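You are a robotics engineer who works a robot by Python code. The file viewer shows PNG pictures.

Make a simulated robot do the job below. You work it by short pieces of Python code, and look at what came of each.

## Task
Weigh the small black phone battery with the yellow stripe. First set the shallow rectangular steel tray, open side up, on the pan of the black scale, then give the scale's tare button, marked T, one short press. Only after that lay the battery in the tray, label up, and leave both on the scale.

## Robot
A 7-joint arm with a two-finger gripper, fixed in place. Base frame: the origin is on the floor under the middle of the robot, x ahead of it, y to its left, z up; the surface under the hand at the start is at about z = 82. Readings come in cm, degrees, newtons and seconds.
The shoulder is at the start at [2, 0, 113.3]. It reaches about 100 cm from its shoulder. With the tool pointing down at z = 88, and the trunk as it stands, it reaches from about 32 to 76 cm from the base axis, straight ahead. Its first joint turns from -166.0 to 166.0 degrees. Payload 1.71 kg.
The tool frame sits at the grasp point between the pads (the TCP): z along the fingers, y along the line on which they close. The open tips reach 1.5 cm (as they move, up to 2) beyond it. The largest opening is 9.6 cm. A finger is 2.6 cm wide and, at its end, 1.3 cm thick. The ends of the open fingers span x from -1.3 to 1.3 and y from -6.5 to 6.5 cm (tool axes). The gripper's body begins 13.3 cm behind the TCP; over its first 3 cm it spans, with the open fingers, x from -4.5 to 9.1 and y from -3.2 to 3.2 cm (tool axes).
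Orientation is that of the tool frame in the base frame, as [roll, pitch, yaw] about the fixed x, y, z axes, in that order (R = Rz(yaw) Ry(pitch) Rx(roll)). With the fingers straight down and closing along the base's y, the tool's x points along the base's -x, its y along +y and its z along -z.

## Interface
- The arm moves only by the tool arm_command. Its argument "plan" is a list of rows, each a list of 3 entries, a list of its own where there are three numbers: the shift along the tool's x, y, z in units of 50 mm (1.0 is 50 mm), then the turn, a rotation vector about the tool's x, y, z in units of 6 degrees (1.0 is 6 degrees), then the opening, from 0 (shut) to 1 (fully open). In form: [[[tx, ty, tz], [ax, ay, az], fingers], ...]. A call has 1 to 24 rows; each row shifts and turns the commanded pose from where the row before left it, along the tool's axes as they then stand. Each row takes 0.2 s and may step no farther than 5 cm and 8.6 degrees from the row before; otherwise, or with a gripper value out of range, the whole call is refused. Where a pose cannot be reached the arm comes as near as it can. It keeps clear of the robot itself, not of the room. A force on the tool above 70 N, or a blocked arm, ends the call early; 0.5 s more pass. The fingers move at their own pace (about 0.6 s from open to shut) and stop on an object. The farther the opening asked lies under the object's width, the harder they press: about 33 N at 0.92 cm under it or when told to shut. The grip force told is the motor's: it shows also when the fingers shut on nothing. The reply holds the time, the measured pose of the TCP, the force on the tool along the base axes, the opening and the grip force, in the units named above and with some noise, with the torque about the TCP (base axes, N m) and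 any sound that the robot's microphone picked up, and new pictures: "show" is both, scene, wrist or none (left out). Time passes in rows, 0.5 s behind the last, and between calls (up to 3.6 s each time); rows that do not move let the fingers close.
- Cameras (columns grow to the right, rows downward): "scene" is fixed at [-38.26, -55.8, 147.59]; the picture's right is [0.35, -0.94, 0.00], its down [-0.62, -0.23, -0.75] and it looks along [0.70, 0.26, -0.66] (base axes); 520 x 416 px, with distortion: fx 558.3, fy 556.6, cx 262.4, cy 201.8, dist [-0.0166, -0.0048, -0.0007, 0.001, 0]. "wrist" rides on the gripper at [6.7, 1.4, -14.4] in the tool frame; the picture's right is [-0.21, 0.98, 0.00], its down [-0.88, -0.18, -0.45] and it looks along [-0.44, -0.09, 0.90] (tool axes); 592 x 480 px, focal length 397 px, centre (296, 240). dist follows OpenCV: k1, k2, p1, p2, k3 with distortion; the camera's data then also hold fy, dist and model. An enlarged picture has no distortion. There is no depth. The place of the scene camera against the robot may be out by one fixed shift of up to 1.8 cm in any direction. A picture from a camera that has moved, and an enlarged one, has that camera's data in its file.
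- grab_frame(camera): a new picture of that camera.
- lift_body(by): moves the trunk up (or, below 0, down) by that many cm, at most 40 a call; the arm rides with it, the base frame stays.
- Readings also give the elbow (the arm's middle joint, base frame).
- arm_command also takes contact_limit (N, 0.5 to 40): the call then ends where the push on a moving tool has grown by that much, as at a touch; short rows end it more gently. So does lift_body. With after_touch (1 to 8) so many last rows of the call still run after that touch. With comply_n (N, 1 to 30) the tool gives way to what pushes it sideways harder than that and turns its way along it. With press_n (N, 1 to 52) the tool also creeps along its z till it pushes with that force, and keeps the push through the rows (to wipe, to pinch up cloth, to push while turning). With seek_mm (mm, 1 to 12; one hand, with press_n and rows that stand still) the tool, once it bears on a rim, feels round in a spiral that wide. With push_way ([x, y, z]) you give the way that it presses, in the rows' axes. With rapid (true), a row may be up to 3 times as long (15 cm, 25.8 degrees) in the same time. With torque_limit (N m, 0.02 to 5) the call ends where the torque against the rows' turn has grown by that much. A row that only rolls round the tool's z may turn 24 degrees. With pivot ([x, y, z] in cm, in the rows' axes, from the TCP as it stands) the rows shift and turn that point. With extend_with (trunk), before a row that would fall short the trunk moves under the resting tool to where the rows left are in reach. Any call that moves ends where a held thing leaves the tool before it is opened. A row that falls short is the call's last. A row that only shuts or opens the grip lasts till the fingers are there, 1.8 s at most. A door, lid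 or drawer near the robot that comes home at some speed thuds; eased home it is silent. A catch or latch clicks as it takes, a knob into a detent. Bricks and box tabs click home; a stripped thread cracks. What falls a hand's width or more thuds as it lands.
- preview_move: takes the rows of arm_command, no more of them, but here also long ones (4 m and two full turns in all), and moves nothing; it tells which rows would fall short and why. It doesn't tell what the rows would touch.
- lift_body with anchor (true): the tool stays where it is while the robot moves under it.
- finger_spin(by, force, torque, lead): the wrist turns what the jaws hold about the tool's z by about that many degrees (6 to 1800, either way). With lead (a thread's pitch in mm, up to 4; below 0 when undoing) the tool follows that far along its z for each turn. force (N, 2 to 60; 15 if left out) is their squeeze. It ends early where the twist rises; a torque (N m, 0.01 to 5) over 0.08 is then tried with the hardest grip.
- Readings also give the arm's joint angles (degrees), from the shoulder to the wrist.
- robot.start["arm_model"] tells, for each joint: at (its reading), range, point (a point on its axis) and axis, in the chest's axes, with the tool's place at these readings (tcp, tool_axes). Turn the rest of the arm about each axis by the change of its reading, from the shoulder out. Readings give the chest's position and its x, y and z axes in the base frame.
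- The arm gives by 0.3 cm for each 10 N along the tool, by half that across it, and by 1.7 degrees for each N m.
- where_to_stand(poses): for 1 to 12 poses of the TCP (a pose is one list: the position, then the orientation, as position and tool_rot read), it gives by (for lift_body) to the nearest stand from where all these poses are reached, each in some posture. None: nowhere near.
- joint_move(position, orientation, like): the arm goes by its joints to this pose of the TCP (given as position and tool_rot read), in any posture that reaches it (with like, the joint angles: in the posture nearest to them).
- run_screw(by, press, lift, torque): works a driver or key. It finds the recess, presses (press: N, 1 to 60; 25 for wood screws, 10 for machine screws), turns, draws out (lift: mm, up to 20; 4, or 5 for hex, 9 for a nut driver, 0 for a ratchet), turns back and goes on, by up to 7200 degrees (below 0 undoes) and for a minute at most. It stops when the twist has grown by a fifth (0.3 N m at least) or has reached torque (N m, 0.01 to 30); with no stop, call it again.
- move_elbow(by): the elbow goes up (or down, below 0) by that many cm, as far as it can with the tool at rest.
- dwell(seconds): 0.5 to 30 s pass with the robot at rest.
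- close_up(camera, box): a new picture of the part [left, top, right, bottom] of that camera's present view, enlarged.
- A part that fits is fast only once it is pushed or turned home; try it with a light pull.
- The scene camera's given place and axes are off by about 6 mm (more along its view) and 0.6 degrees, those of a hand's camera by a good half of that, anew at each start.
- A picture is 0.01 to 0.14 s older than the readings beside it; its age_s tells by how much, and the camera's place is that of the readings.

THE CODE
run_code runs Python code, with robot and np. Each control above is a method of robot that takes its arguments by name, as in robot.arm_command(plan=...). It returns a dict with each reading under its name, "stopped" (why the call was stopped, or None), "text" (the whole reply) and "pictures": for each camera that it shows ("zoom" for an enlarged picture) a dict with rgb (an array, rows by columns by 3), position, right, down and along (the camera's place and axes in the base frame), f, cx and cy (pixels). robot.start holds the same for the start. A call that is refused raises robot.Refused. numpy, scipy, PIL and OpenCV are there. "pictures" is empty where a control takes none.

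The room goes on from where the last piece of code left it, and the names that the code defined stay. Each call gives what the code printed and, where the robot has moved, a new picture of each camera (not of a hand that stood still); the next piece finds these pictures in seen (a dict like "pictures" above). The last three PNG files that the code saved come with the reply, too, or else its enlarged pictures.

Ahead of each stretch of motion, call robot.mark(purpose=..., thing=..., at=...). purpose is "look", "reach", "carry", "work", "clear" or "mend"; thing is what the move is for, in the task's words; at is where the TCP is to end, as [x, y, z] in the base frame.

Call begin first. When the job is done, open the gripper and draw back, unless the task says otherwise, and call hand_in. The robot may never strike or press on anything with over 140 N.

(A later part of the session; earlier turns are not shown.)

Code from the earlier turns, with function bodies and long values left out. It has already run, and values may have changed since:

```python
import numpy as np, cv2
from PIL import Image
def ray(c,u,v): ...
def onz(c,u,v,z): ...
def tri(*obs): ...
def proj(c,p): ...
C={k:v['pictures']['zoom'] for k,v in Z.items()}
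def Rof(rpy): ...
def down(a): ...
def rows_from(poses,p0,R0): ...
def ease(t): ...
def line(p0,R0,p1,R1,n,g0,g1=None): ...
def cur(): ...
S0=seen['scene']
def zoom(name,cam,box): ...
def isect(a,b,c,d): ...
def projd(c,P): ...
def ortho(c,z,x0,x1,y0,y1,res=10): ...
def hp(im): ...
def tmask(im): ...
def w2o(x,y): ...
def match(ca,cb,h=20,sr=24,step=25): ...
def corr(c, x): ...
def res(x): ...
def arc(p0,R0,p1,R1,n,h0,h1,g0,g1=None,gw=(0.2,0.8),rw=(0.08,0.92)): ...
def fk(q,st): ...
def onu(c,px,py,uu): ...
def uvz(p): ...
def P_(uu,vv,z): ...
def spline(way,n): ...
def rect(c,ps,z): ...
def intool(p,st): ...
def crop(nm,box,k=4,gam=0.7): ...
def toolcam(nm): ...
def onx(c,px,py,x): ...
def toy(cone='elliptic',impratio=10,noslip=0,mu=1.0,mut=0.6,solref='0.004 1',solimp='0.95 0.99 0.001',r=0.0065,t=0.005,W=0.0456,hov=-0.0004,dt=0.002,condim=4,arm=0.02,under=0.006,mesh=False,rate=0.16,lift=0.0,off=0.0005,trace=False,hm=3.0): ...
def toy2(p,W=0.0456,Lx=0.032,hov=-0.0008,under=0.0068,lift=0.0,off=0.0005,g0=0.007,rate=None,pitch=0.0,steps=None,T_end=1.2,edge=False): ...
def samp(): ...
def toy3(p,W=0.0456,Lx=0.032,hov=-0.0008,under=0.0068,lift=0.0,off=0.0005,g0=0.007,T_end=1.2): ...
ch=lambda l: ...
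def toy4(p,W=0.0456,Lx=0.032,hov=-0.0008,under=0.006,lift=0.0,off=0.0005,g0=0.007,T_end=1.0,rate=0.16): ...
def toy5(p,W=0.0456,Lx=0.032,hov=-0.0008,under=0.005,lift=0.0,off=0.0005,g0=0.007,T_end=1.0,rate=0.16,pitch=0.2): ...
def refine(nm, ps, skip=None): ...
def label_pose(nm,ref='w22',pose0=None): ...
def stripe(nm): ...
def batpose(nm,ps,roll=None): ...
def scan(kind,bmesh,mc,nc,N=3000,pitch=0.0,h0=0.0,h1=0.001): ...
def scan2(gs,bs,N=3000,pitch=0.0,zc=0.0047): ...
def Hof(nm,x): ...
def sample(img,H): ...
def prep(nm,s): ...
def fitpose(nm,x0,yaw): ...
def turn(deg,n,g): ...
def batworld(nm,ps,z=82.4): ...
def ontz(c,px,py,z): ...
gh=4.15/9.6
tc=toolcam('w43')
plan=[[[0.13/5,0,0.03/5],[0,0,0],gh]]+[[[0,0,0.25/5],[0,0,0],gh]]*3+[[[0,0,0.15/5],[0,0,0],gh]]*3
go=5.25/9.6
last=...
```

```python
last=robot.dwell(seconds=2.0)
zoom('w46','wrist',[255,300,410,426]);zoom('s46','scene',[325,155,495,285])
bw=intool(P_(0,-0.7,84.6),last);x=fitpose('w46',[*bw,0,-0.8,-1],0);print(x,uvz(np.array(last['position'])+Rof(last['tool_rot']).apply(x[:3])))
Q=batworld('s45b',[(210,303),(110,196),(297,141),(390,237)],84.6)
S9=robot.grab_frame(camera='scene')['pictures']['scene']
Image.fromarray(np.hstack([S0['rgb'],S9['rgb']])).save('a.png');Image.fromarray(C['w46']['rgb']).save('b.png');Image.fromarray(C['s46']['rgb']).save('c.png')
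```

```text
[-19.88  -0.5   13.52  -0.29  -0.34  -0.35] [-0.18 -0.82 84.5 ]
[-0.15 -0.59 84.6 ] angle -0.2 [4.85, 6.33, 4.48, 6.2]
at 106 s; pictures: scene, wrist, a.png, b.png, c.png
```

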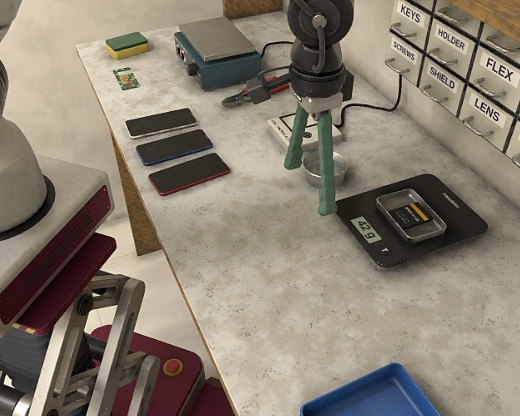

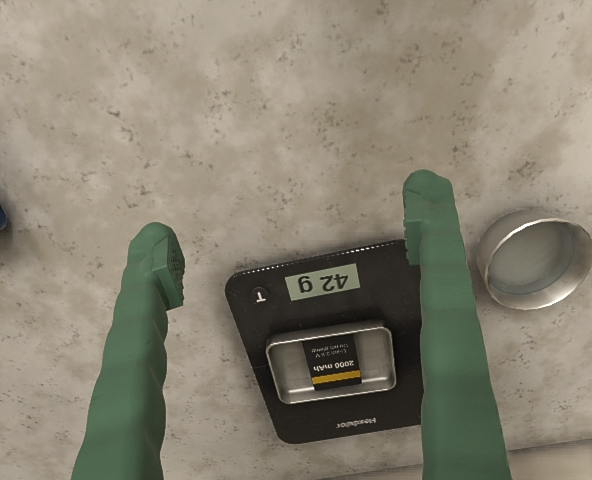

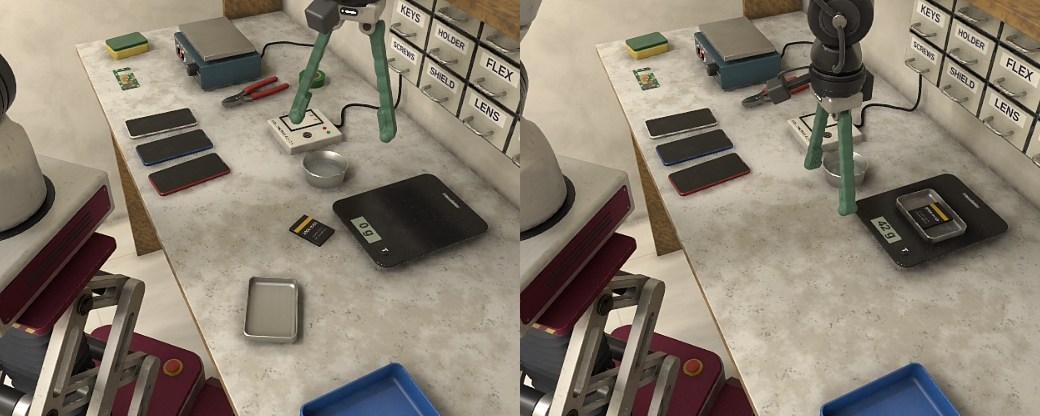

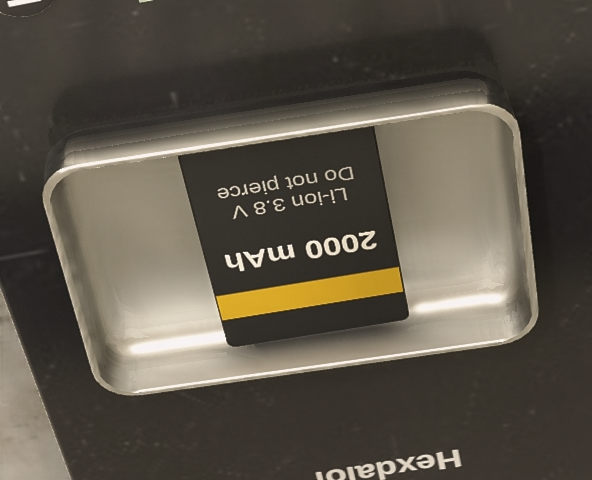

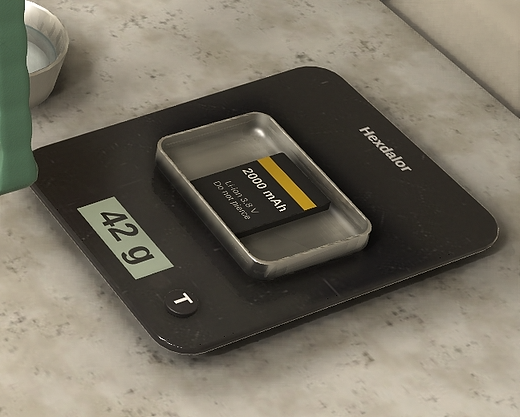

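Request:
hand_in()

```text
Handed in.
```

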